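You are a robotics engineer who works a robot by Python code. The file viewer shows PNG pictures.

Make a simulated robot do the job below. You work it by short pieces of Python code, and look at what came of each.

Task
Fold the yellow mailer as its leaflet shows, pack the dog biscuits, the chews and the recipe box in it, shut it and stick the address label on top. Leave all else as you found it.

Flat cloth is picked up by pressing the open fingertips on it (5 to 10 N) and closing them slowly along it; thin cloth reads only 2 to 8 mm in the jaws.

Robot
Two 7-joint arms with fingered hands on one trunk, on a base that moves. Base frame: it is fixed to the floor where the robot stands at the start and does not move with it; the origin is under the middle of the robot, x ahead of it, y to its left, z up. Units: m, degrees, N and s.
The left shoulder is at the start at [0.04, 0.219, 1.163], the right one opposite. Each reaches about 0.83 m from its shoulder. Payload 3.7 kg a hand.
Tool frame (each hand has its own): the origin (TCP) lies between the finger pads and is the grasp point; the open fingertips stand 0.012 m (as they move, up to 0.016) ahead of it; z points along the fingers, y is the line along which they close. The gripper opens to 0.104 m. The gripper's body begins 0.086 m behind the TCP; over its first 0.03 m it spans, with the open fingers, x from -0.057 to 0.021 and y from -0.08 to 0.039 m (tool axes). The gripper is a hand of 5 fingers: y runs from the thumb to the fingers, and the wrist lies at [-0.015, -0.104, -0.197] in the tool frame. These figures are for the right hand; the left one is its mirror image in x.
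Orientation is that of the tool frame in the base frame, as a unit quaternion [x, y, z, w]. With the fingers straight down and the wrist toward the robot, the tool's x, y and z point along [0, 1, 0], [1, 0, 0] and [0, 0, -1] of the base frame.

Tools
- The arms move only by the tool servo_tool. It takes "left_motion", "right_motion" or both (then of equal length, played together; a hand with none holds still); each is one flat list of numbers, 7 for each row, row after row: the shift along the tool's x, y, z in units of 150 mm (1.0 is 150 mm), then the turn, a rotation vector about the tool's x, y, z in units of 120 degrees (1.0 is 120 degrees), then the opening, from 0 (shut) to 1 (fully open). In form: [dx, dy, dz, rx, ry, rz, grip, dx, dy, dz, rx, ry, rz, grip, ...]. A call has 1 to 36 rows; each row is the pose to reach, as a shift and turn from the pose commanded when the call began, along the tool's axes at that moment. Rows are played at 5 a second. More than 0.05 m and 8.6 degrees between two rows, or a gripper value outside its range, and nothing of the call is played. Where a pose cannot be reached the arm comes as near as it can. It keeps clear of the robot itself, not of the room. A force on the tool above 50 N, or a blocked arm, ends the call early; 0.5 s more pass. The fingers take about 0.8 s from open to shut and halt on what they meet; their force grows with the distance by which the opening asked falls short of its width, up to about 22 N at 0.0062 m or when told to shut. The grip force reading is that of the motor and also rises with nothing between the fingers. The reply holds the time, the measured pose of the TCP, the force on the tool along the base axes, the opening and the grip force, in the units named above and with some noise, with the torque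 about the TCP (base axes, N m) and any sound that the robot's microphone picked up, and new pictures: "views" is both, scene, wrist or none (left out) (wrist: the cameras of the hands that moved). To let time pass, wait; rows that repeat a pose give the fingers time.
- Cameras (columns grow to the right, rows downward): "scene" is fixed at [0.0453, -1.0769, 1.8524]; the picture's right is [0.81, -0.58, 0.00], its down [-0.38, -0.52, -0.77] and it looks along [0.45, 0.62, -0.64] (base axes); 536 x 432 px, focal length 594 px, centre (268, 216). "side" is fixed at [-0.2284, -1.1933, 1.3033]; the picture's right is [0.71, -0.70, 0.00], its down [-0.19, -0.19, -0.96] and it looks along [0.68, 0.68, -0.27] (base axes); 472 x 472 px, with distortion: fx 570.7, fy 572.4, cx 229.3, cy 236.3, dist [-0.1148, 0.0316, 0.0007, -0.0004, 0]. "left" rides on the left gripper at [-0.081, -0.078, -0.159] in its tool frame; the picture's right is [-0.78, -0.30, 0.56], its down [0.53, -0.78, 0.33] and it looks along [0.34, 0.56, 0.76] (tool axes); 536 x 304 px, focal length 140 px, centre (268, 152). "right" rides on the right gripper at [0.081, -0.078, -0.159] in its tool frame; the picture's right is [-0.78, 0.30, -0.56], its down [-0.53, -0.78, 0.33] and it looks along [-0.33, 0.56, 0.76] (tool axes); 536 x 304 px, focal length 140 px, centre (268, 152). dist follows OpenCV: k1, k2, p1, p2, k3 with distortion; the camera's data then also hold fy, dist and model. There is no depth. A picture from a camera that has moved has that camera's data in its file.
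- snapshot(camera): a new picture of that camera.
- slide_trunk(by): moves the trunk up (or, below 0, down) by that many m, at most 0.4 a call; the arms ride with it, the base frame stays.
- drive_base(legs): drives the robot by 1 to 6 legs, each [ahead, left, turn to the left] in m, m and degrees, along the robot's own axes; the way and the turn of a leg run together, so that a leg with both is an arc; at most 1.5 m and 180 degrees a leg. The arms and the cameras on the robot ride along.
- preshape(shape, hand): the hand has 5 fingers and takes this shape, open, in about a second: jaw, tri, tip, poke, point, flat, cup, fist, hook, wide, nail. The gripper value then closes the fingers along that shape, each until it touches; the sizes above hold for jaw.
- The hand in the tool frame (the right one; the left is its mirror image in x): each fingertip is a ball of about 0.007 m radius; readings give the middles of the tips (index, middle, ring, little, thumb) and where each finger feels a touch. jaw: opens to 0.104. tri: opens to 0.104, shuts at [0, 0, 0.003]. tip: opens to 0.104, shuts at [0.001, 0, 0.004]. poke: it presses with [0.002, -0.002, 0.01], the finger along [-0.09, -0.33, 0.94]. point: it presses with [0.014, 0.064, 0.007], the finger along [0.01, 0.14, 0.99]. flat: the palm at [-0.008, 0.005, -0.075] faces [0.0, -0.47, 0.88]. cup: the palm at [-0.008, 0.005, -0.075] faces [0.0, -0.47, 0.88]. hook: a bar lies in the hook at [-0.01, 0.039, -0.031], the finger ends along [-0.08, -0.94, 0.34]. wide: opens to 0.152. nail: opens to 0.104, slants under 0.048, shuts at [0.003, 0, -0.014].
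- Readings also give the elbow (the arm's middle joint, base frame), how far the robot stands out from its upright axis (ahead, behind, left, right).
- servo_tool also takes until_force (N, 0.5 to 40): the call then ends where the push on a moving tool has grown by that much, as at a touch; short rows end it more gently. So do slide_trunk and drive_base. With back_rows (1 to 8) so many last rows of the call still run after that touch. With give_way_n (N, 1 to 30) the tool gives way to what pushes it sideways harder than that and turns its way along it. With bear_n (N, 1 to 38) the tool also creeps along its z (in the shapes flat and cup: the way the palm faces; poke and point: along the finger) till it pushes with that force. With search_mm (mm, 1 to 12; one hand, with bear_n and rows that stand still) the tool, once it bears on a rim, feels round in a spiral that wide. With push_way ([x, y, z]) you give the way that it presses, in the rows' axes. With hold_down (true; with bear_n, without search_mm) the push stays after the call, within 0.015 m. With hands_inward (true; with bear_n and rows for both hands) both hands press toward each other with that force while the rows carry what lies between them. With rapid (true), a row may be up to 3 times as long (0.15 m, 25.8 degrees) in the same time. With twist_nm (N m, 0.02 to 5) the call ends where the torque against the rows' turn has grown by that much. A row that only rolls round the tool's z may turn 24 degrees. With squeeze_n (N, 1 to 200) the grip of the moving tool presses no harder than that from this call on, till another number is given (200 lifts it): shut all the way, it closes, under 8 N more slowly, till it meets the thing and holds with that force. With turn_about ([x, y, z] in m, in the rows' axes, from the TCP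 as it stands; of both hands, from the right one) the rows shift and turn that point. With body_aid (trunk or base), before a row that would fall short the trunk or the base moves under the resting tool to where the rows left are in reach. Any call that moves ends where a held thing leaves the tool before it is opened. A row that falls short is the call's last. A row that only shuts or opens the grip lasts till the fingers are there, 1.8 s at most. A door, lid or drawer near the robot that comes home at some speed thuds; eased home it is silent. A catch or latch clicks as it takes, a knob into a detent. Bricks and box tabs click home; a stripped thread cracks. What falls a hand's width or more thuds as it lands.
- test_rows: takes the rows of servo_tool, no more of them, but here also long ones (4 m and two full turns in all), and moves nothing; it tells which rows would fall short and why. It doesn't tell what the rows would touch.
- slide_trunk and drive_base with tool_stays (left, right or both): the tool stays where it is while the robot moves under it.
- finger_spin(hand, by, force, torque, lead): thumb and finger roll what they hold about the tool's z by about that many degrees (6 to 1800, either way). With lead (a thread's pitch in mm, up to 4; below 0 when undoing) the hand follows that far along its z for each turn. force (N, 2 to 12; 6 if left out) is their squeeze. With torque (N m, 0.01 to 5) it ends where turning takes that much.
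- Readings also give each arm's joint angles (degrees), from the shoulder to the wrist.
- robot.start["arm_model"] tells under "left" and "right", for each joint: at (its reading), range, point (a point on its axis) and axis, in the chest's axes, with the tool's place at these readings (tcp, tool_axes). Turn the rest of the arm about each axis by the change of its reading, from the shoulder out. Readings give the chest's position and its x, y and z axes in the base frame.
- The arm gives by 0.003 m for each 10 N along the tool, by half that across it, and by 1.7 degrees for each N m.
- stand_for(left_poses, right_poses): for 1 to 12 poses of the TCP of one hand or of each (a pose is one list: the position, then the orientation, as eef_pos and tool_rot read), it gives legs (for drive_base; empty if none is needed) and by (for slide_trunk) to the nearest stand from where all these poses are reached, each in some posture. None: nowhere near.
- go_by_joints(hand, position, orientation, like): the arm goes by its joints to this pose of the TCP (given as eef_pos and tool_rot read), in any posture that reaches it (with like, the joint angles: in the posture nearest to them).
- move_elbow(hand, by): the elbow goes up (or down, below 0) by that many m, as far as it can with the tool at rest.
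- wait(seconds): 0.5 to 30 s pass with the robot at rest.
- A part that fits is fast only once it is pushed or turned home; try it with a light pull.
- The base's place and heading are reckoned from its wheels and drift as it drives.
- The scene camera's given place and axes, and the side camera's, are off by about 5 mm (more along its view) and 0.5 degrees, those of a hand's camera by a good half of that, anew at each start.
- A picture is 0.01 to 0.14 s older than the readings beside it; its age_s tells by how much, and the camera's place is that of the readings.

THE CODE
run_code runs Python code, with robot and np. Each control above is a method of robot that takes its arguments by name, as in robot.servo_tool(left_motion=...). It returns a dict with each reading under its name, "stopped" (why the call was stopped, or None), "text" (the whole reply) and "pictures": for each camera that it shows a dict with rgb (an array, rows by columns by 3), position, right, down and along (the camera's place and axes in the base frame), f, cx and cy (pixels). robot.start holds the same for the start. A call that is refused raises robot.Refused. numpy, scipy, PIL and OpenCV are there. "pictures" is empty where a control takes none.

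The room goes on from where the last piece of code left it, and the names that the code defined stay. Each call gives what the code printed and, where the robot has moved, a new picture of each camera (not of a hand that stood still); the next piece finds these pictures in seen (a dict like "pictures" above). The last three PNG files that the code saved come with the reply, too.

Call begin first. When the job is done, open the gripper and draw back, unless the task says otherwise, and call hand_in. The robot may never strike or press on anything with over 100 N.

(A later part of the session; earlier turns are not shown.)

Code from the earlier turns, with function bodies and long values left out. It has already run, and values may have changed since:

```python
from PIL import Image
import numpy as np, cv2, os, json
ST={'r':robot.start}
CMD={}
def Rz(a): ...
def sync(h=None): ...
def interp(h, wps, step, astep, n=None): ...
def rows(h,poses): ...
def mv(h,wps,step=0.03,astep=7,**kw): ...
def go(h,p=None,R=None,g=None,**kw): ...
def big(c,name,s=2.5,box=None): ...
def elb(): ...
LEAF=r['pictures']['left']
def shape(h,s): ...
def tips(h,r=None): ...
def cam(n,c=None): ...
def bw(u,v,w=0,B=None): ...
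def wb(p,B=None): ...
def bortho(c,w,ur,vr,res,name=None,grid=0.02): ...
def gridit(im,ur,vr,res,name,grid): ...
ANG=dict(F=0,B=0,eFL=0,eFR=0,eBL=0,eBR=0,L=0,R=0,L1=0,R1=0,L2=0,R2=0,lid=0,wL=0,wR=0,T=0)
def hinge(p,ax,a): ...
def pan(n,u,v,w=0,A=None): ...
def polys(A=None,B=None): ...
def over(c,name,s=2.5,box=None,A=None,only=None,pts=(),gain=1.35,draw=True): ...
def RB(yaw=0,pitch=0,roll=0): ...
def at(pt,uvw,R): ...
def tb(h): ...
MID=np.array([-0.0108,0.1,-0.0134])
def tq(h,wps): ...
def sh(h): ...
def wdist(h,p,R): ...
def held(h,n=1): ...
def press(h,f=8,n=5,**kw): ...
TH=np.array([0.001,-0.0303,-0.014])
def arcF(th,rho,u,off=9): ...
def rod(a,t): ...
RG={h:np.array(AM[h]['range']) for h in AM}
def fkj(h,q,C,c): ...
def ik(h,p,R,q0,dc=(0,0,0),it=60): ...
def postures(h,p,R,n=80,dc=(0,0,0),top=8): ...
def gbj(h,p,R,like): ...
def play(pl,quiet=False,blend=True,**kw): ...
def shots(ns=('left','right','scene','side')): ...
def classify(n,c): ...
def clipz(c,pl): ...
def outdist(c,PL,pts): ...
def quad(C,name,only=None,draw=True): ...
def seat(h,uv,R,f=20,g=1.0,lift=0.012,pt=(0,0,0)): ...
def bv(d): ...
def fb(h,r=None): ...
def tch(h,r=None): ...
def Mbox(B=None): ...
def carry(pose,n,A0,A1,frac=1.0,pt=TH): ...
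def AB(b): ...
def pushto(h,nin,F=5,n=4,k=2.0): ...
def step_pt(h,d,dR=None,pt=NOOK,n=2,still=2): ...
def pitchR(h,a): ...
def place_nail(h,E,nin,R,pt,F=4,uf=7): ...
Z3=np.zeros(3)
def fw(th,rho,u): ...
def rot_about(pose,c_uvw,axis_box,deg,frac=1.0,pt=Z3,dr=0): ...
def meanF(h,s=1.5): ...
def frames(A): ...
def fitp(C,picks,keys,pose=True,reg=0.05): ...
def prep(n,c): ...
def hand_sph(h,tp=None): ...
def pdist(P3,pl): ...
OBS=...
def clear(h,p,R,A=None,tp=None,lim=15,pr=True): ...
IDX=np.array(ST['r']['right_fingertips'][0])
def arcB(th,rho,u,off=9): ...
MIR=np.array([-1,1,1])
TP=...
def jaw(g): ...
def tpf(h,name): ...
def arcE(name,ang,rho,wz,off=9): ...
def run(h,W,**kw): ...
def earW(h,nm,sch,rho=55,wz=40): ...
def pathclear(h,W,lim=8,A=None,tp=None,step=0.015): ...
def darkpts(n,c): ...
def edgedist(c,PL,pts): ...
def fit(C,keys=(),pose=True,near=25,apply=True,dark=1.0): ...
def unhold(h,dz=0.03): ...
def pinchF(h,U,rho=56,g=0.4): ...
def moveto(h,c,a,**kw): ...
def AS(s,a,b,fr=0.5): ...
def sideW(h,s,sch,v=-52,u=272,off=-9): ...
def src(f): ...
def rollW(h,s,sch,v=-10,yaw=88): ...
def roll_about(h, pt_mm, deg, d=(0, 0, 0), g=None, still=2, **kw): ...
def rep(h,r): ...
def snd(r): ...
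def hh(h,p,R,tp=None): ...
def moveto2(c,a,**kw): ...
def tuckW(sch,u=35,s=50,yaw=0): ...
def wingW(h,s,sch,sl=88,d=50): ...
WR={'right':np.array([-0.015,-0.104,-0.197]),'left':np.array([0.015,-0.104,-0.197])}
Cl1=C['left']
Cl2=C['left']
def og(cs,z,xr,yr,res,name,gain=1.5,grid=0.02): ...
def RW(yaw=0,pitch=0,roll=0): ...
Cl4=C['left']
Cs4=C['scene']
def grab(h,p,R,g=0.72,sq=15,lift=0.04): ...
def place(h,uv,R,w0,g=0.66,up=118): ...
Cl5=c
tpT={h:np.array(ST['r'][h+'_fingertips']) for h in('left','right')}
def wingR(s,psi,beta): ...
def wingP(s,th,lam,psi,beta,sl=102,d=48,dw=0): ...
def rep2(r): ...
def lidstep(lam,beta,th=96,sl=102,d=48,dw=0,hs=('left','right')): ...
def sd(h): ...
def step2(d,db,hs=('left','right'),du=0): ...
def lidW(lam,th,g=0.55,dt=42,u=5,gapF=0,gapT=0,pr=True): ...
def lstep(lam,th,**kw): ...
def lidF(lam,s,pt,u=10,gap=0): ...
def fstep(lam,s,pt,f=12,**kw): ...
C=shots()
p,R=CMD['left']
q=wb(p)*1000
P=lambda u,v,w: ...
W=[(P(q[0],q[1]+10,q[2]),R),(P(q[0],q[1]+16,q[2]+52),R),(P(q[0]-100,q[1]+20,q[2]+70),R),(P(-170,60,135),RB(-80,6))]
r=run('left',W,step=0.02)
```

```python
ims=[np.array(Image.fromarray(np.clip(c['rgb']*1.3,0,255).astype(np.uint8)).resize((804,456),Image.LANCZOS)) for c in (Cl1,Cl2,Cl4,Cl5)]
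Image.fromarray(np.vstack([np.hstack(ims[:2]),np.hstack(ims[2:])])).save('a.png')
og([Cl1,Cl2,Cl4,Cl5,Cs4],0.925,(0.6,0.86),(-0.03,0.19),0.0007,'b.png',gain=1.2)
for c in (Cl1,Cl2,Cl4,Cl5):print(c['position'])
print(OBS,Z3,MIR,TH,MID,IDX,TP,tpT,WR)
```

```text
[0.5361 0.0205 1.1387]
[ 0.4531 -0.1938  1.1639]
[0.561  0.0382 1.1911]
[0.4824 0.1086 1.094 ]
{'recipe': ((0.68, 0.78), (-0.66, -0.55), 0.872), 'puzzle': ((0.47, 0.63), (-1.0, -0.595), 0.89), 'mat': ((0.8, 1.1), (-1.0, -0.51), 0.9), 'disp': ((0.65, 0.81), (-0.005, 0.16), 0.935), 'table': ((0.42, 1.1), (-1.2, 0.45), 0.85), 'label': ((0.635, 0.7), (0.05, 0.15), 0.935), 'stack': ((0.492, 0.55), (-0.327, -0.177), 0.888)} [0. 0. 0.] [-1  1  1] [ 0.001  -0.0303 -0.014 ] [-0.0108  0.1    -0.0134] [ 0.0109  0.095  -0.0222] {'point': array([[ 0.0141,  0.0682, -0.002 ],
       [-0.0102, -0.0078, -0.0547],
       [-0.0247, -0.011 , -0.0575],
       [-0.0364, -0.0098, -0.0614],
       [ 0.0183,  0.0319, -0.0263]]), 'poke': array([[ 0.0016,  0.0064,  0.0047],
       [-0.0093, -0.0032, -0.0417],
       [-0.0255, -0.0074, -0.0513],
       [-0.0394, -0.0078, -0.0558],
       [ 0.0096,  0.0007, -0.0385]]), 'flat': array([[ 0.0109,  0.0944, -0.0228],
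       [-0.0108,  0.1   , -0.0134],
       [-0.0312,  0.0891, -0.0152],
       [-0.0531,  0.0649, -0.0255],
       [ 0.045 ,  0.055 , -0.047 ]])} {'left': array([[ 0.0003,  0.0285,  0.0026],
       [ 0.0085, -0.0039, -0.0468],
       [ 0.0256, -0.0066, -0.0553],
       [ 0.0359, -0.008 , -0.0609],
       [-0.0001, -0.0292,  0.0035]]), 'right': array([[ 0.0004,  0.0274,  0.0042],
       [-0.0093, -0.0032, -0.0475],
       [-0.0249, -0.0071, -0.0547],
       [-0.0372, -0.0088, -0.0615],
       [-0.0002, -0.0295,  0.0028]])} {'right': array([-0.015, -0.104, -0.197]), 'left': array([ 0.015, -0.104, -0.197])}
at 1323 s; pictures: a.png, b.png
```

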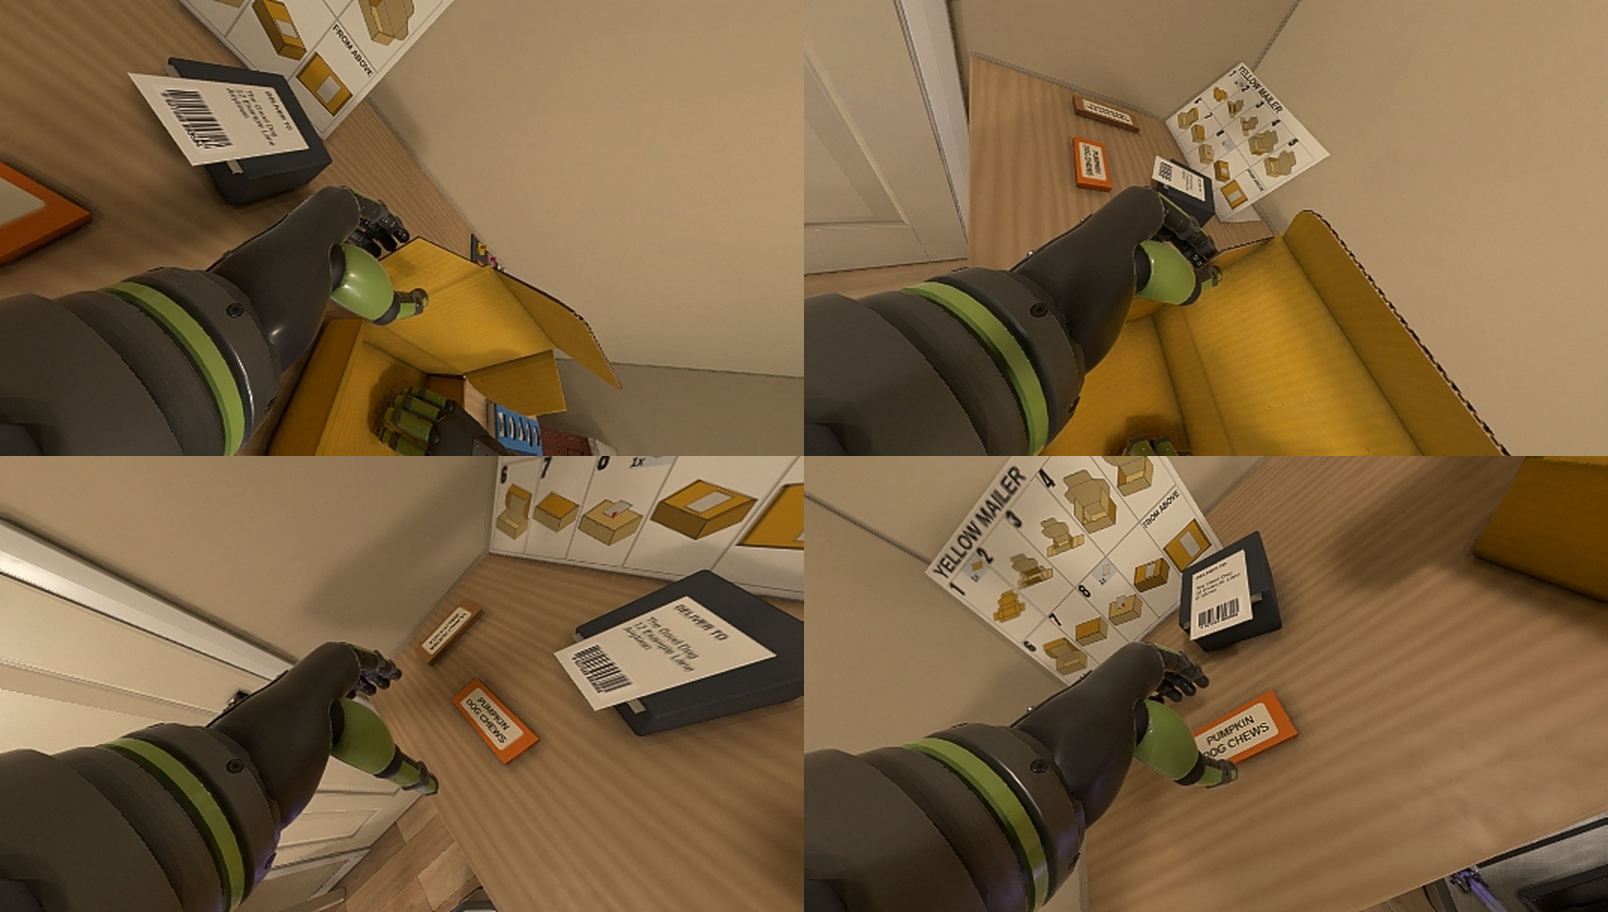

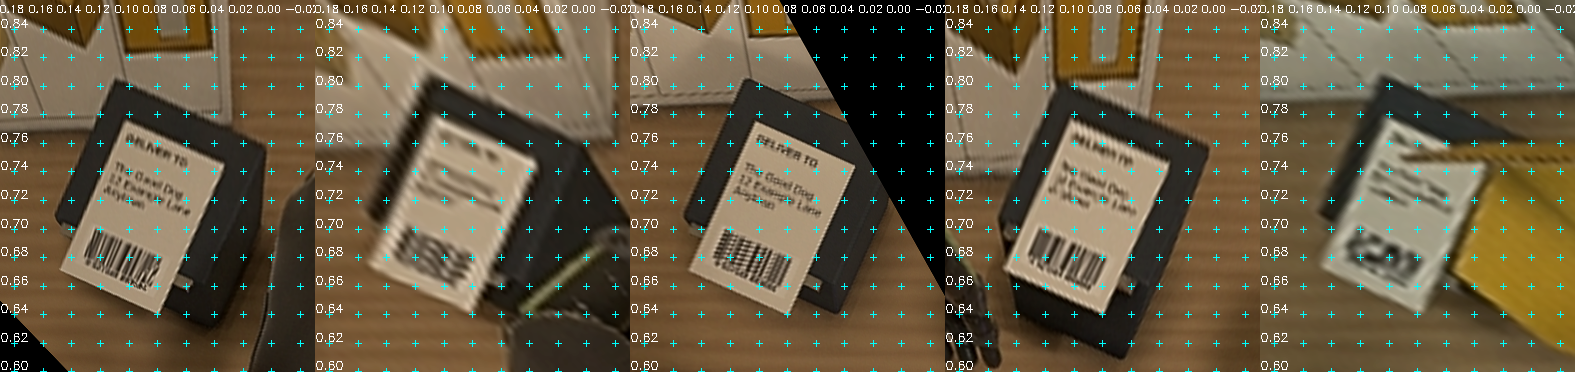

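```python
print(ST['r']['chest position'],sh('left'),RG['left'])
pin=np.array([0.667,0.108,0.925])
for dc in [(0,0,0),(0,0.08,0),(0,0.08,-0.1),(0,0.12,-0.15)]:
    print('dc',dc);_=postures('left',pin,RW(-23.4,66),dc=dc,top=5,n=50)
lay=bw(0.02,-0.045,0.105)
for dc in [(0,0,0),(-0.05,0,0),(-0.08,-0.1,-0.1)]:
    print('lay dc',dc);_=postures('left',lay,RB(0,60),dc=dc,top=5,n=50)
```

```text
[0.014, -0.2571, 1.1894] [ 0.0511 -0.0357  1.1894] [[ -66.  170.]
 [ -23.  147.]
 [-147.  147.]
 [   2.  144.]
 [-164.  164.]
 [-115.  115.]
 [-172.  172.]]
dc (0, 0, 0)
 margin 53 [ 41.  49. -57.  55.  34.  42.  32.] elbow [0.2  0.19 1.03]
 margin 53 [ 29.  38. -20.  55. -11.  39.  55.] elbow [0.19 0.16 0.98]
 margin 53 [ 27.  30.  -1.  55. -38.  43.  68.] elbow [0.19 0.12 0.95]
 margin 44 [ 28.  21.  16.  55. -61.  50.  76.] elbow [0.21 0.08 0.94]
 margin 40 [  29.   17.   23.   55.  110.  -54. -101.] elbow [0.21 0.07 0.94]
dc (0, 0.08, 0)
 margin 66 [ 41.  48. -63.  68.  53.  35.  11.] elbow [0.21 0.27 1.03]
 margin 65 [ 31.  42. -41.  68.  27.  29.  26.] elbow [0.19 0.25 0.99]
 margin 54 [ 23.  31. -15.  68. -20.  28.  56.] elbow [0.18 0.2  0.94]
 margin 45 [ 22.  22.  -1.  68. -46.  33.  71.] elbow [0.18 0.16 0.92]
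 margin 36 [  22.   20.    3.   68.  128.  -35. -106.] elbow [0.18 0.15 0.92]
dc (0, 0.08, -0.1)
 margin 61 [ 28.  42. -23.  83. -16.  13.  65.] elbow [0.18 0.25 0.89]
 margin 61 [ 42.  55. -52.  83.  56.  20.   9.] elbow [0.19 0.29 0.95]
 margin 58 [ 25.  35. -11.  83. -51.  18.  92.] elbow [0.18 0.22 0.86]
 margin 43 [ 25.  20.   7.  83.  99. -33. -73.] elbow [0.19 0.16 0.83]
 margin 43 [ 25.  20.   8.  83. -82.  33. 107.] elbow [0.19 0.15 0.83]
dc (0, 0.12, -0.15)
 margin 53 [ 33.  44. -27.  91. -58.   3. 110.] elbow [0.19 0.3  0.85]
 margin 53 [ 36.  47. -33.  91.  50.   2.   6.] elbow [0.2  0.31 0.87]
 margin 53 [ 35.  45. -30.  91. -16.   2.  70.] elbow [0.19 0.3  0.86]
 margin 52 [ 40.  50. -40.  92.  79.   6. -19.] elbow [0.2  0.32 0.88]
 margin 51 [ 28.  28.  -7.  91.  86. -20. -49.] elbow [0.2  0.23 0.8 ]
lay dc (0, 0, 0)
 margin 27 [  6.   4. -53. 111. -75. -55.  68.] elbow [ 0.1  -0.03  0.88]
 margin 24 [   2.    1.  -48.  111.  102.   49. -114.] elbow [ 0.07 -0.05  0.87]
 margin 21 [ 45.  17. -92. 111. 127.  94. -93.] elbow [0.27 0.04 0.97]
 margin 16 [ 51.  16. -98. 111. -49. -99.  91.] elbow [0.29 0.04 0.99]
 margin 0 [ -17.  -23.  -28.  111.   86.   17. -118.] elbow [-0.02 -0.17  0.91]
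lay dc (-0.05, 0, 0)
 margin 30 [ 18.   7. -56. 104. -68. -59.  73.] elbow [ 0.11 -0.01  0.89]
 margin 26 [ 51.  16. -92. 104. -47. -89.  93.] elbow [0.24 0.04 0.99]
 margin 25 [ 52.  16. -93. 104. 134.  90. -86.] elbow [0.24 0.04 1.  ]
 margin 21 [   8.   -2.  -44.  104.  106.   46. -113.] elbow [ 0.06 -0.06  0.88]
 margin 16 [  3.  -7. -38. 104. -77. -38.  64.] elbow [ 0.04 -0.09  0.88]
lay dc (-0.08, -0.1, -0.1)
 margin 23 [ 25.  18. -42. 121. -41. -59.  55.] elbow [ 0.11 -0.05  0.82]
 margin 23 [ 52.  34. -73. 121. -35. -78.  81.] elbow [0.19 0.03 0.92]
 margin 23 [ 74.  35. -98. 121. -28. -89.  98.] elbow [0.23 0.03 1.01]
 margin 23 [  30.   23.  -49.  121.  140.   64. -118.] elbow [ 0.13 -0.02  0.84]
 margin 22 [  13.    1.  -27.  121.  142.   45. -146.] elbow [ 0.06 -0.14  0.78]
at 1323 s; pictures: none, as the robot has not moved
```

```python
OBS.pop('recipe',None);OBS.pop('stack',None)
CAMP=np.array([-0.081,-0.078,-0.159])
Rv=RW(-5,25)
W=[(np.array([0.58,-0.06,1.03]),RB(-70,10)),(np.array([0.62,0.03,1.03]),RW(-23,45))]
print(tq('left',W));pathclear('left',W,lim=40)
r=run('left',W);elb()
Cv=cam('left');big(Cv,'a.png',3);print(Cv['position'])
```

```text
every row is in reach
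path {}
t=1325.5 stop=None
 l p=[0.6199 0.0315 1.0303] dp=[-0.1  1.5  0.3] dA=0.5 F=[0.2, -0.2, 0.2] T=[0.02, 0.03, 0.03] w=0.0606 gf=0.1
  | left joints allow a turn about the tool's z of: [0.0, 0.0]
 elbows [0.1531, 0.2051, 1.0162] [0.357, -0.5638, 1.1804] 
 qL [26.3, 51.2, -17.4, 99.8, -113.5, 26.2, 171.0] qR [87.5, 19.8, -86.9, 130.7, 45.6, -107.4, 103.0] trunk [-0.429, 0.043]
[0.4333 0.0253 1.0856]
at 1325 s; pictures: scene, left, side, a.png
```

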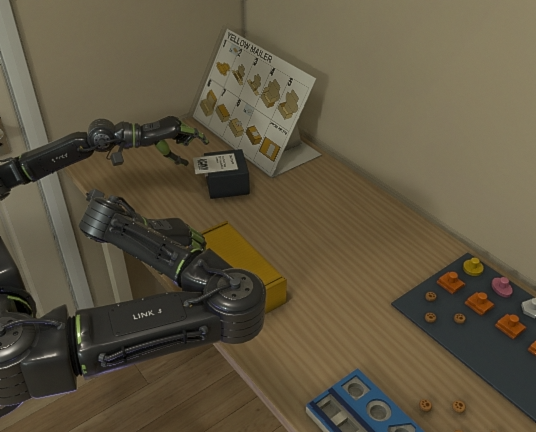

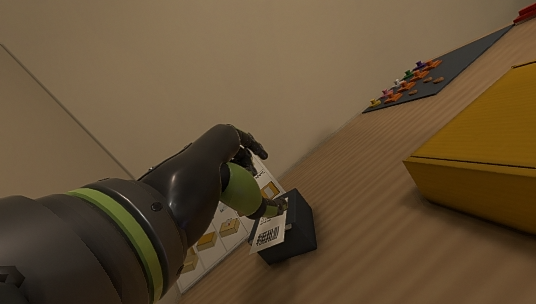

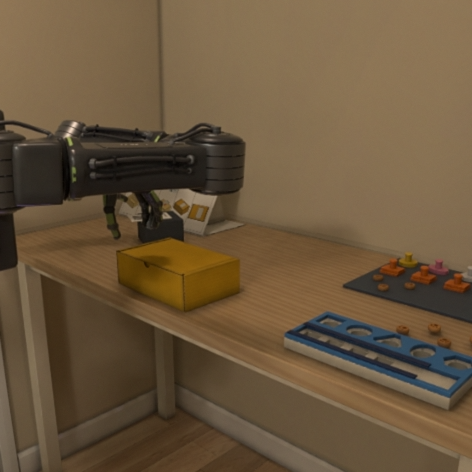

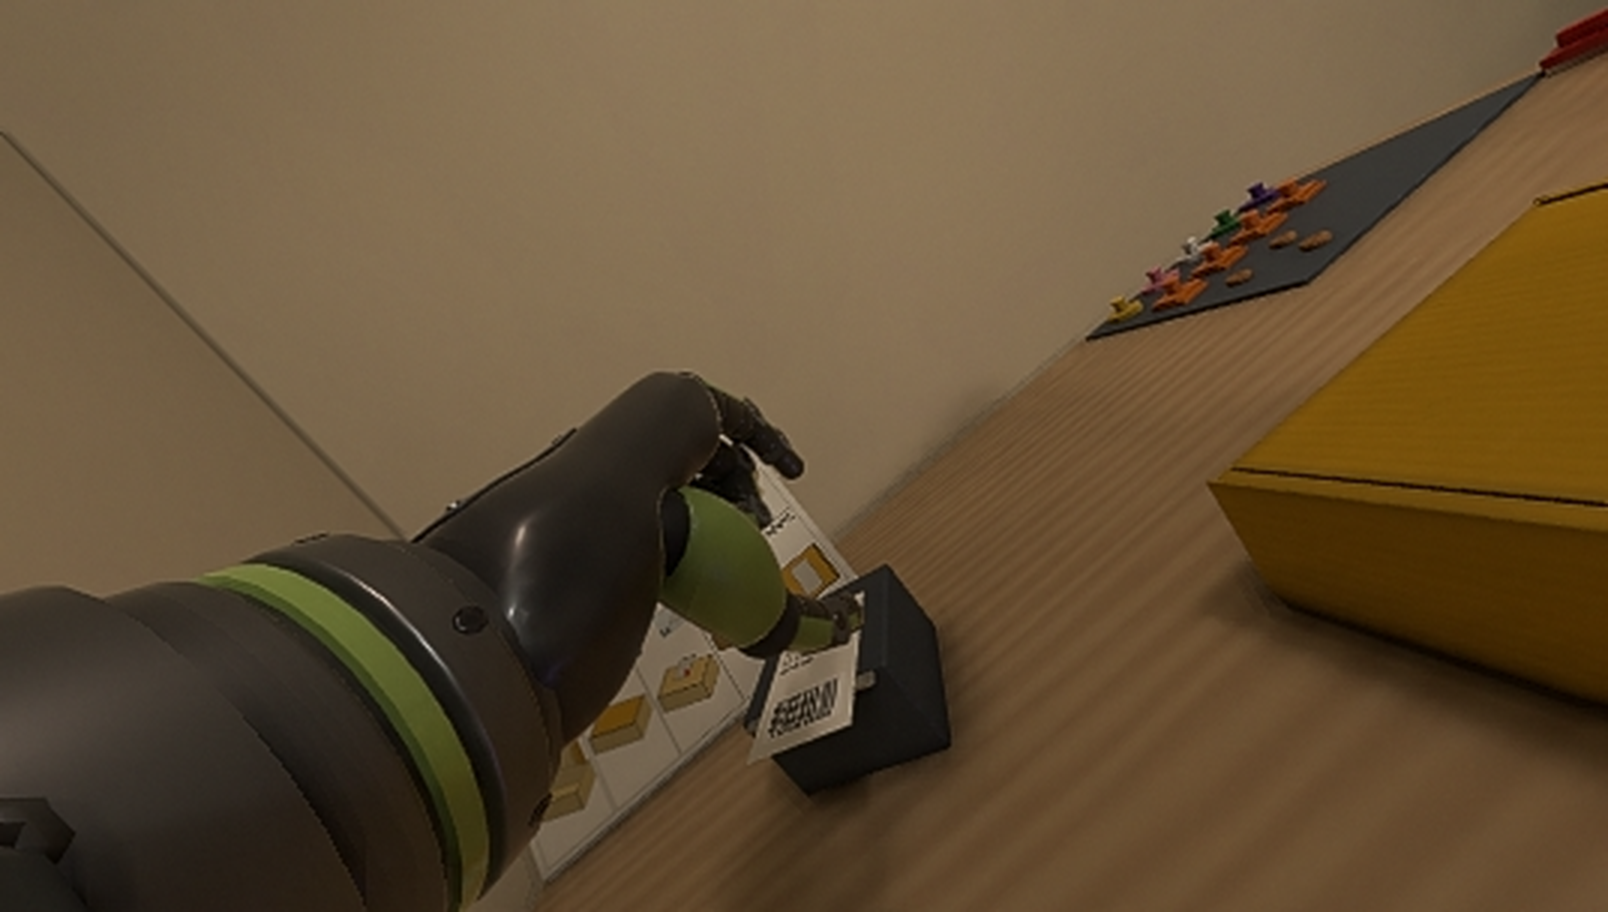

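```python
def zoom(c,box,s,g=1.4):
    im=Image.fromarray(c['rgb']).crop(box);return np.clip(np.array(im.resize((int(im.width*s),int(im.height*s)),Image.BICUBIC))*g,0,255).astype(np.uint8)
Cs=cam('scene')
ims=[zoom(Cl1,(150,0,270,100),6),zoom(Cl4,(380,0,500,100),6),zoom(Cl5,(180,20,300,120),6),zoom(Cs,(225,115,297,175),10)]
Image.fromarray(np.vstack([np.hstack(ims[:2]),np.hstack(ims[2:])])).save('a.png')
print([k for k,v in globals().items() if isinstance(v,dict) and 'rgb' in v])
```

```text
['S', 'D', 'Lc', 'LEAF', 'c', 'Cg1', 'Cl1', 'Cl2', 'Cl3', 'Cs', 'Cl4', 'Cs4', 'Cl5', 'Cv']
at 1325 s; pictures: a.png
```

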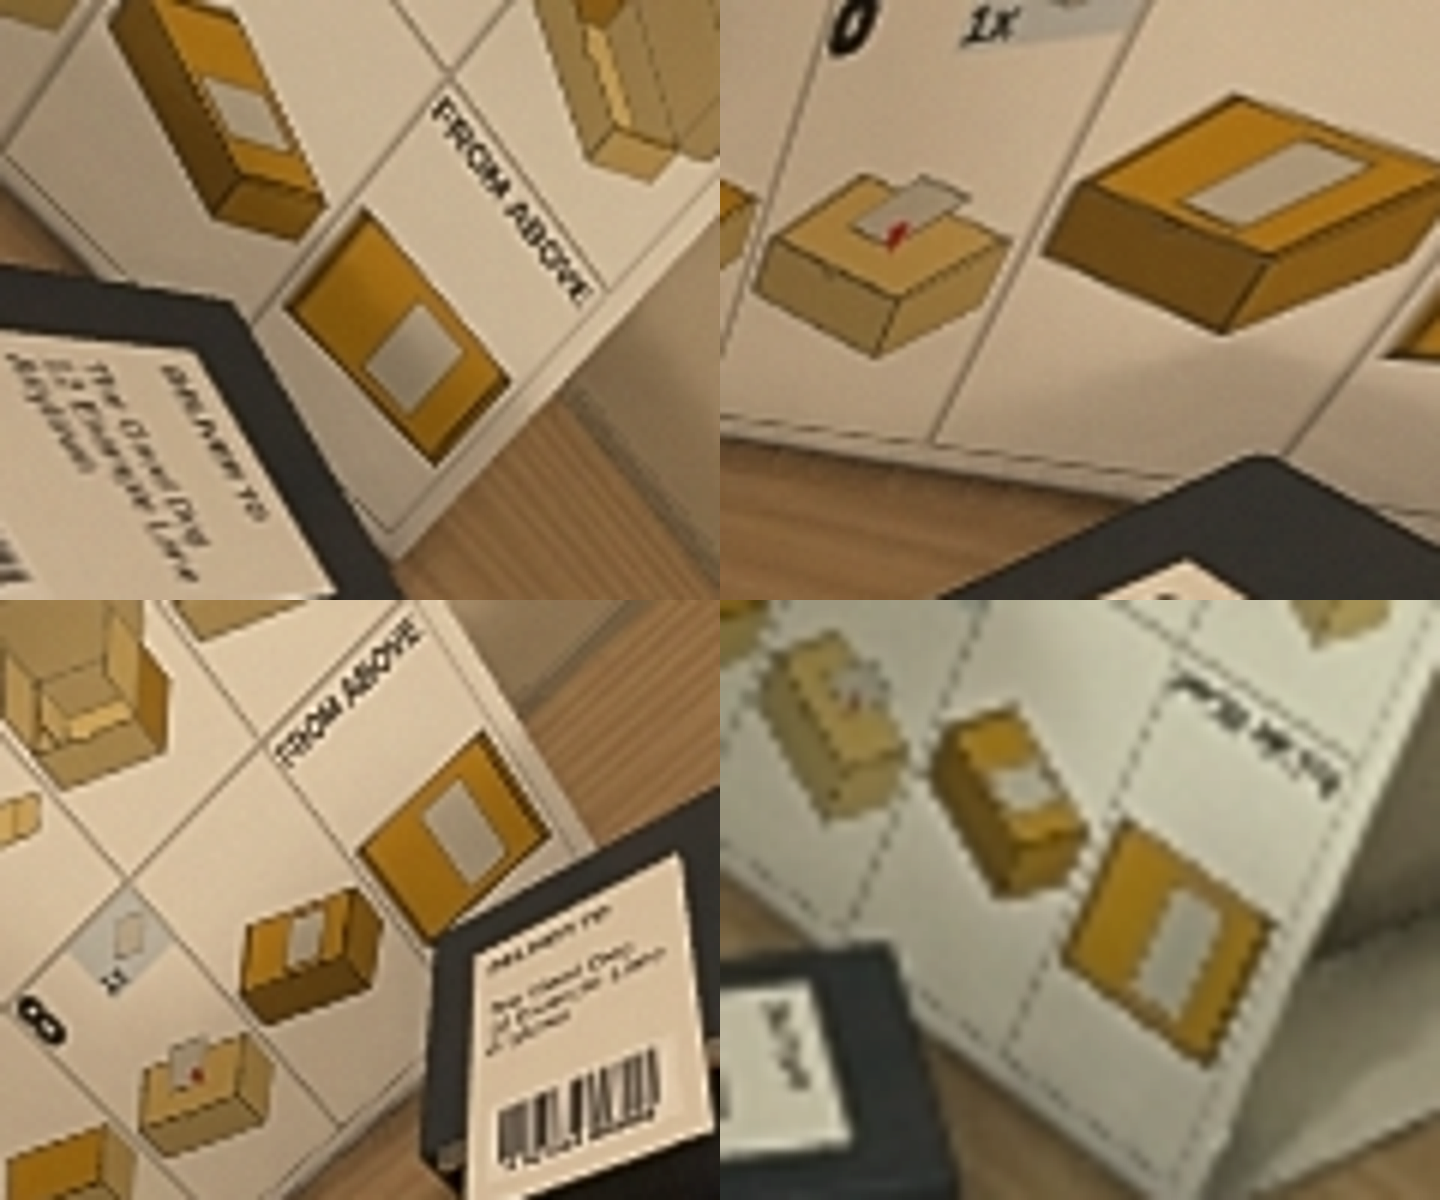

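```python
dst=np.float32([[-120,78],[120,78],[120,-78],[-120,-78]])
for bx,lb in [([[363,208],[511,381],[437,466],[285,304]],[[420,302],[465,355],[410,417],[362,366]]),
              ([[357,851],[485,730],[551,834],[425,946]],[[421,816],[459,780],[507,850],[468,886]])]:
    H=cv2.getPerspectiveTransform(np.float32(bx),dst);q=cv2.perspectiveTransform(np.float32([lb]),H)[0];print(np.round(q),q.mean(0))
# finished panel in Cl4: top face corners back-left, back-right, front-right, front-left
H=cv2.getPerspectiveTransform(np.float32([[1235,95],[1465,168],[1270,255],[1082,186]]),dst);q=cv2.perspectiveTransform(np.float32([[[1310,138],[1373,160],[1240,226],[1184,205]]]),H)[0];print(np.round(q),q.mean(0))
big(LEAF,'a.png',3)
Image.fromarray(zoom(Cl4,(370,0,536,80),9,1.3)).save('b.png')
```

```text
[[-14.  55.]
 [ 61.  54.]
 [ 59. -59.]
 [-18. -60.]] [22.0789 -2.5379]
[[-17.  54.]
 [ 54.  55.]
 [ 56. -55.]
 [-18. -56.]] [18.8825 -0.4158]
[[-14.  60.]
 [ 55.  58.]
 [ 58. -57.]
 [-12. -57.]] [21.7448  0.898 ]
at 1325 s; pictures: a.png, b.png
```

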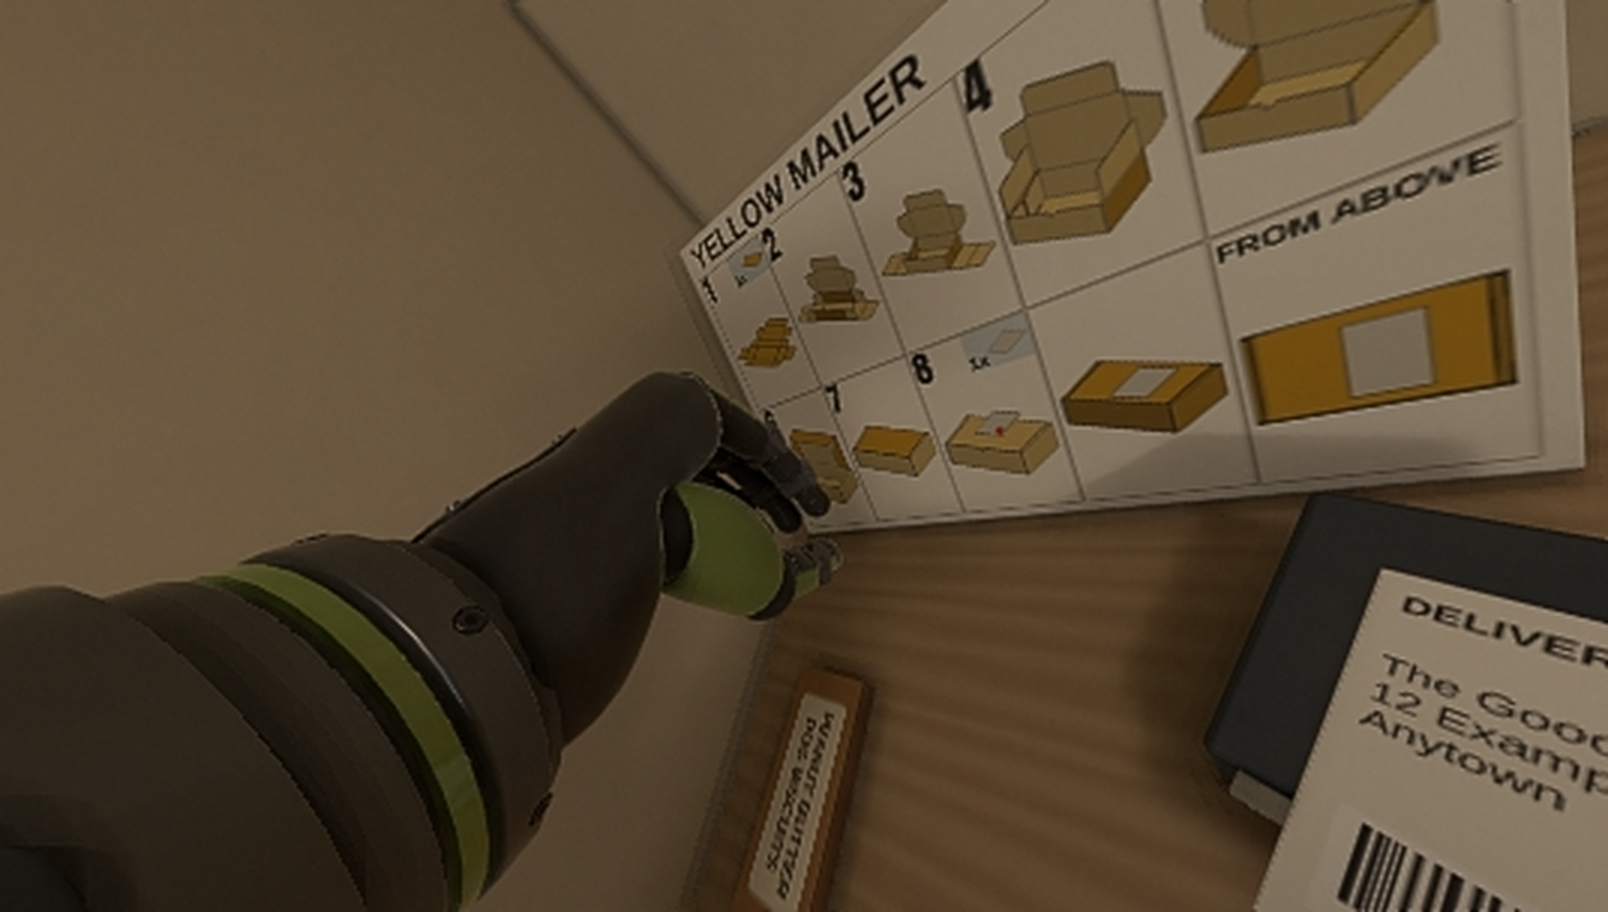

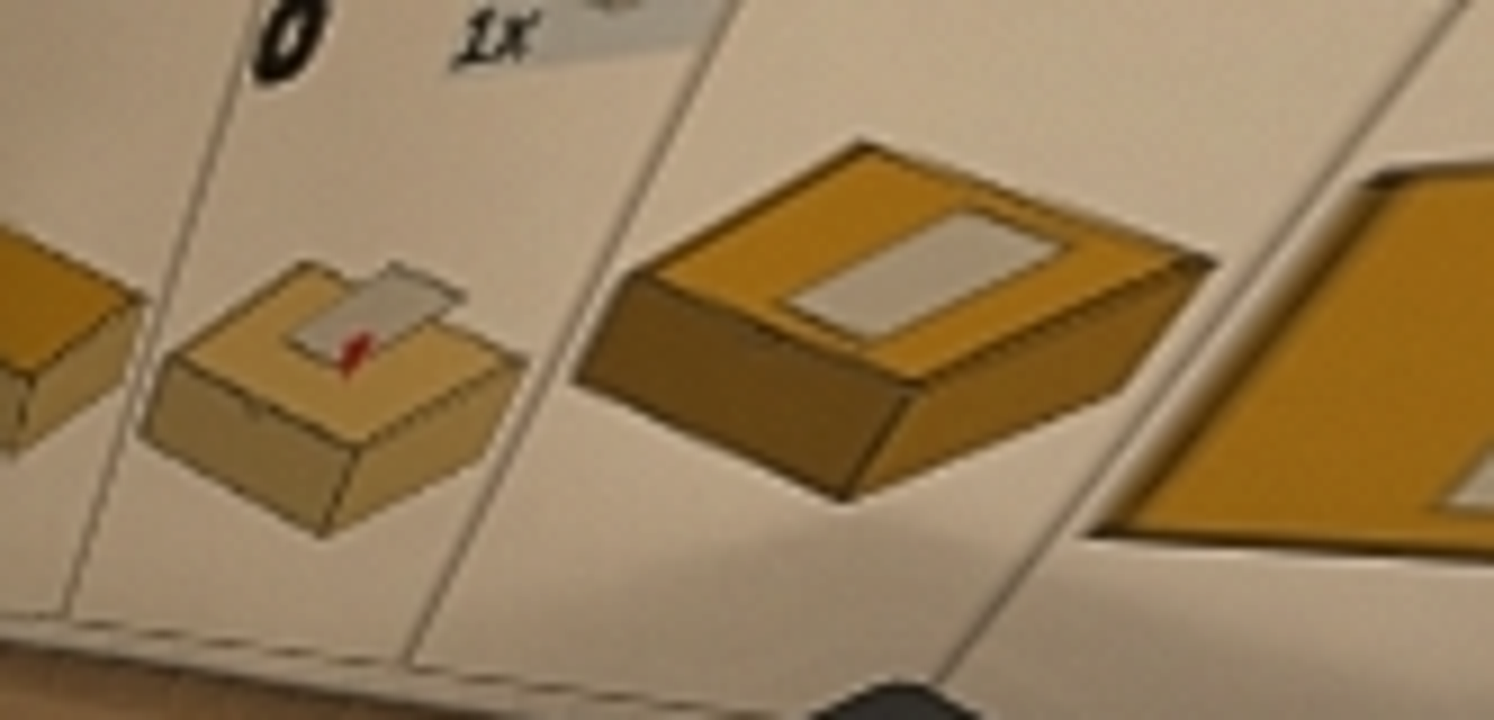

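```python
p,R=CMD['left'];o=postures('left',p,R,n=80,top=12)
ld=Rz(-23.4).apply([1,0,0])
pre=pin-0.07*ld+[0,0,0.04]
o=postures('left',pre,RW(-23.4,66),n=80,top=12)
W=[(np.array([0.60,0.12,1.01]),RW(-23.4,50)),(pre,RW(-23.4,66))]
print(robot.test_rows(left_motion=rows('left',interp('left',W,9,999)))['text'])
```

```text
margin 44 [ 56.  68. -65. 100.  20.  -7.  58.] elbow [0.17 0.25 1.12]
 margin 44 [ 68.  70. -80. 100. -18.  -7. 100.] elbow [0.17 0.26 1.15]
 margin 44 [ 26.  50. -16. 100.  65. -27.  -9.] elbow [0.16 0.2  1.01]
 margin 44 [ 43.  65. -47. 100.  51. -11.  21.] elbow [0.16 0.25 1.09]
 margin 35 [ 27.  12.  20. 100.  54. -63. -38.] elbow [0.21 0.04 0.93]
 margin 32 [  28.   10.   22.  100. -128.   66.  140.] elbow [0.21 0.03 0.93]
 margin 31 [  89.   69. -107.  100.  -53.  -12.  141.] elbow [0.18 0.26 1.18]
 margin 16 [  52.   68.  -59.  100. -148.    8. -135.] elbow [0.16 0.25 1.11]
 margin 14 [ 73.  70. -86. 100. 150.   7. -67.] elbow [0.17 0.26 1.15]
 margin 11 [  43.  -12.   47.  100. -145.   86.  119.] elbow [ 0.28 -0.09  0.97]
 margin 8 [  24.   42.   -7.  100. -115.   36.  164.] elbow [0.16 0.17 0.98]
 margin 8 [ 47. -15.  53. 100.  31. -89. -65.] elbow [ 0.29 -0.1   0.99]
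 margin 69 [ 17.  57. -26.  75.  18.  34.  42.] elbow [0.12 0.22 1.02]
 margin 69 [ 26.  63. -44.  75.  38.  38.  30.] elbow [0.13 0.24 1.06]
 margin 69 [ 39.  67. -66.  75.  54.  43.  22.] elbow [0.15 0.25 1.09]
 margin 69 [ 12.  46.  -7.  75. -14.  33.  64.] elbow [0.12 0.19 0.98]
 margin 60 [ 12.  37.   6.  75. -39.  38.  79.] elbow [0.12 0.16 0.95]
 margin 49 [ 61.  68. -98.  75.  69.  51.  16.] elbow [0.17 0.25 1.12]
 margin 46 [ 16.  23.  24.  75. 112. -51. -88.] elbow [0.15 0.1  0.92]
 margin 45 [ 17.  22.  25.  75. -69.  51.  93.] elbow [0.15 0.09 0.92]
 margin 32 [ 27.   9.  46.  75. -93.  69.  96.] elbow [0.2  0.03 0.92]
 margin 30 [ 28.   7.  49.  75.  84. -72. -84.] elbow [0.21 0.02 0.92]
 margin 23 [  12.   37.    6.   75.  141.  -38. -101.] elbow [0.12 0.16 0.95]
 margin 22 [ 43.  -1.  71.  75.  63. -89. -90.] elbow [ 0.27 -0.02  0.96]
every row is in reach
left fingertips at the last pose, as now bent (base frame): [[0.621, 0.127, 0.998], [0.565, 0.16, 0.98], [0.563, 0.179, 0.981], [0.562, 0.192, 0.982], [0.591, 0.14, 0.928]]
at 1325 s; pictures: scene, side
```

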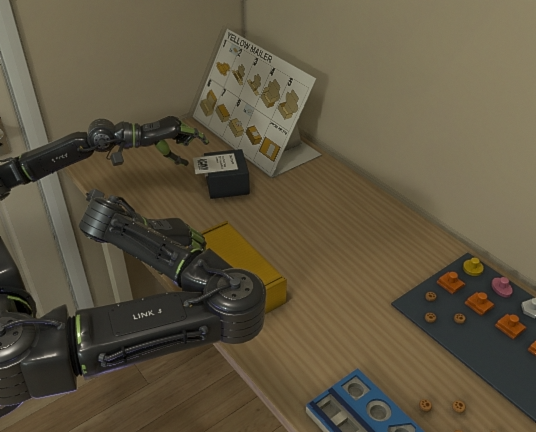

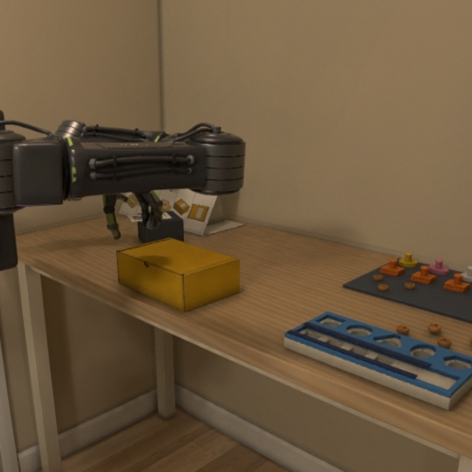

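```python
W=[(np.array([0.61,0.08,1.03]),RW(-23.4,66)),(np.array([0.595,0.135,1.02]),RW(-23.4,66))]
pathclear('left',W,lim=40)
r=run('left',W);elb()
Ca=cam('left')
r=shape('left','tri')
r=go('left',g=0.3,views='none');r=play({'left':held('left',4)},views='none');print(r['left_fingertips'])
Cb=cam('left');Cs=cam('scene')
big(Cb,'a.png',3)
og([Cv,Ca,Cb,Cs],0.925,(0.6,0.86),(-0.03,0.19),0.0006,'b.png',gain=1.3)
```

```text
path {}
t=1328.0 stop=None
 l p=[0.5951 0.1349 1.0204] dp=[ 0.1 -0.1  0.4] dA=0.2 F=[-0.7, 0.4, 0.3] T=[0.04, 0.01, -0.01] w=0.0606 gf=0.1
  | left joints allow a turn about the tool's z of: [250.0, -210.0]
 elbows [0.1231, 0.147, 0.9434] [0.357, -0.5638, 1.1804] 
 qL [12.0, 35.1, 14.4, 84.6, -57.4, 38.0, 98.0] qR [87.4, 19.9, -86.7, 130.5, 45.9, -107.1, 102.8] trunk [-0.429, 0.043]
tri 0.0975 [[-0.008, 0.0565, 0.0031], [0.0094, 0.0508, 0.0046], [0.0253, -0.007, -0.0561], [0.0363, -0.0098, -0.062], [0.0005, -0.0588, 0.0021]]
t=1330.9 stop=None
 l p=[0.5941 0.1339 1.0198] dp=[-1.  -1.  -0.4] dA=0.2 F=[0.6, 0.0, -0.2] T=[-0.01, -0.02, 0.02] w=0.0302 gf=0.1
  | left joints allow a turn about the tool's z of: [250.0, -210.0]
t=1331.8 stop=None
 l p=[0.5941 0.1339 1.0198] dp=[-0.4 -0.4 -0.2] dA=0.1 F=[1.4, 0.0, 0.0] T=[-0.04, -0.01, 0.03] w=0.0314 gf=0.1
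  | left joints allow a turn about the tool's z of: [250.0, -210.0]
[[-0.0081, 0.0228, 0.0043], [0.0089, 0.023, 0.0043], [0.0249, -0.0069, -0.0552], [0.0363, -0.0098, -0.062], [-0.0008, -0.0248, 0.0029]]
at 1332 s; pictures: scene, left, side, a.png, b.png
```

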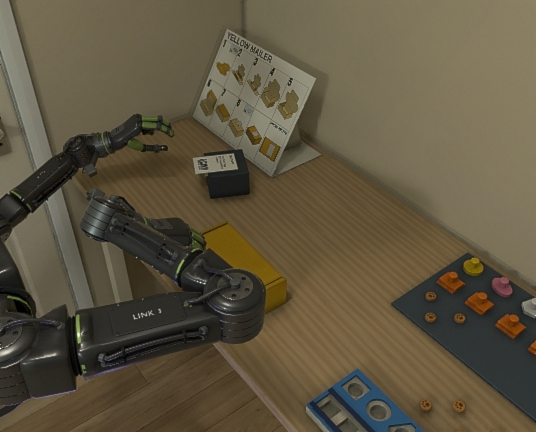

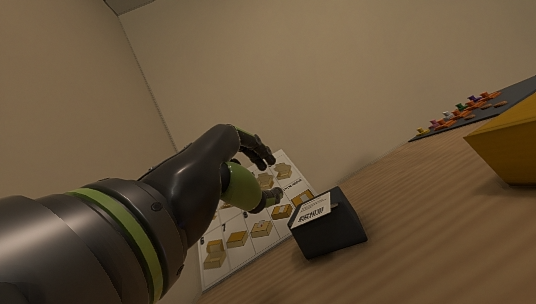

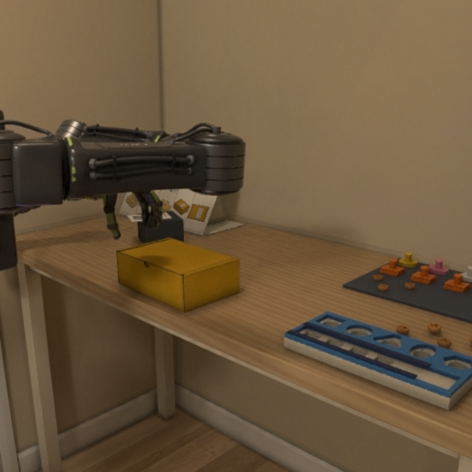

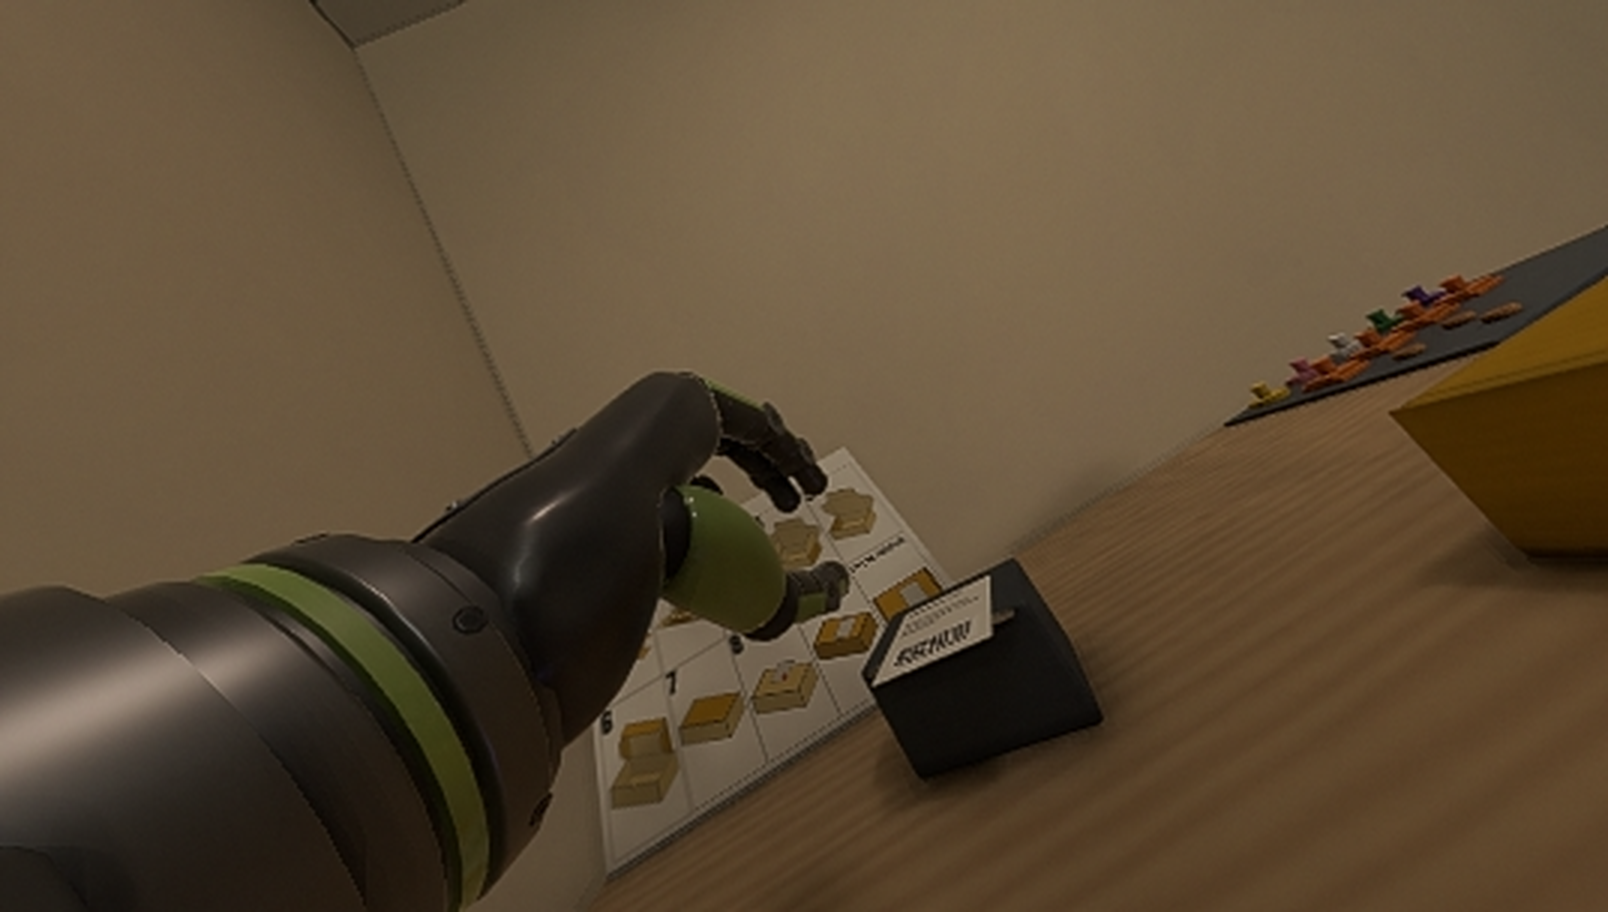

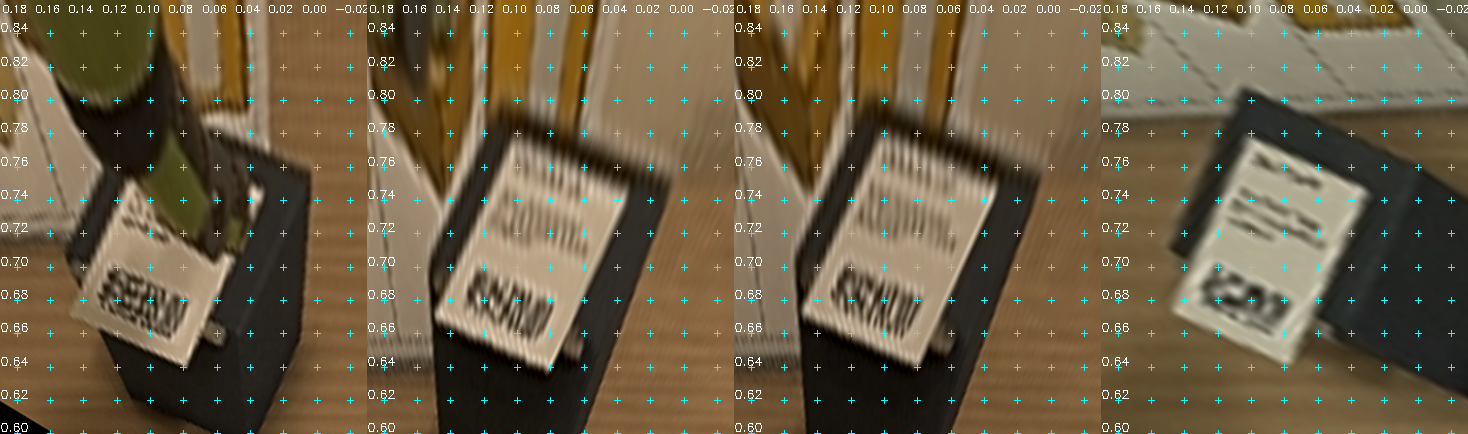

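```python
r=robot.move_elbow(hand='left',by=0.10);ST['r']=r;sync('left');elb()
NE=np.array([0.6565,0.114,0.925]);yawL=-24.0;ld=Rz(yawL).apply([1,0,0]);Rp=RW(yawL,65)
p0=NE-0.035*ld
OBSs=dict(OBS);OBS.pop('disp');OBS.pop('label')
W=[(p0+[0,0,0.035],Rp)];pathclear('left',W+[(p0,Rp)],lim=40)
r=run('left',W,step=0.02,until_force=4);elb()
r=run('left',[(p0,Rp)],step=0.008,until_force=3);elb()
Cb=cam('left');Cs=cam('scene')
over(Cb,'a.png',6,(180,100,400,250),draw=False,pts=[NE,[0.672,0.148,0.925],[0.641,0.080,0.925],[0.747,0.032,0.925]]+list(tips('left')[[0,1,4]]))
over(Cs,'b.png',6,(60,100,280,250),draw=False,pts=[NE]+list(tips('left')[[0,1,4]]))
```

```text
elbows [0.1048, 0.2367, 1.0448] [0.357, -0.5638, 1.1804] 
 qL [13.4, 61.3, -18.4, 84.8, 16.0, 26.8, 47.6] qR [87.5, 19.9, -86.5, 130.5, 46.1, -107.2, 102.7] trunk [-0.429, 0.043]
path {'table': ('wrist', 16)}
t=1336.7 stop=None
 l p=[0.6244 0.1273 0.9596] dp=[-0.1 -0.9 -0.4] dA=0.2 F=[-0.7, 0.0, 0.2] T=[0.0, 0.0, -0.01] w=0.0314 gf=0.0
  | left joints allow a turn about the tool's z of: [250.0, -280.0]
 elbows [0.1412, 0.2089, 1.0169] [0.3575, -0.5671, 1.1759] 
 qL [22.1, 53.1, -27.0, 70.8, 10.3, 33.4, 47.7] qR [87.5, 19.9, -86.5, 130.6, 46.1, -107.2, 102.8] trunk [-0.429, 0.043]
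t=1338.5 stop=None
 l p=[0.6254 0.1285 0.9244] dp=[ 0.9  0.3 -0.6] dA=0.2 F=[1.0, -0.7, 0.1] T=[0.03, 0.02, 0.0] w=0.0314 gf=0.1
  | left joints allow a turn about the tool's z of: [240.0, -270.0]
 elbows [0.1475, 0.1956, 1.0018] [0.3575, -0.5671, 1.1759] 
 qL [22.5, 49.5, -28.1, 64.2, 9.1, 38.2, 46.0] qR [87.5, 19.9, -86.5, 130.6, 46.1, -107.2, 102.8] trunk [-0.429, 0.043]
at 1338 s; pictures: scene, left, side, a.png, b.png
```

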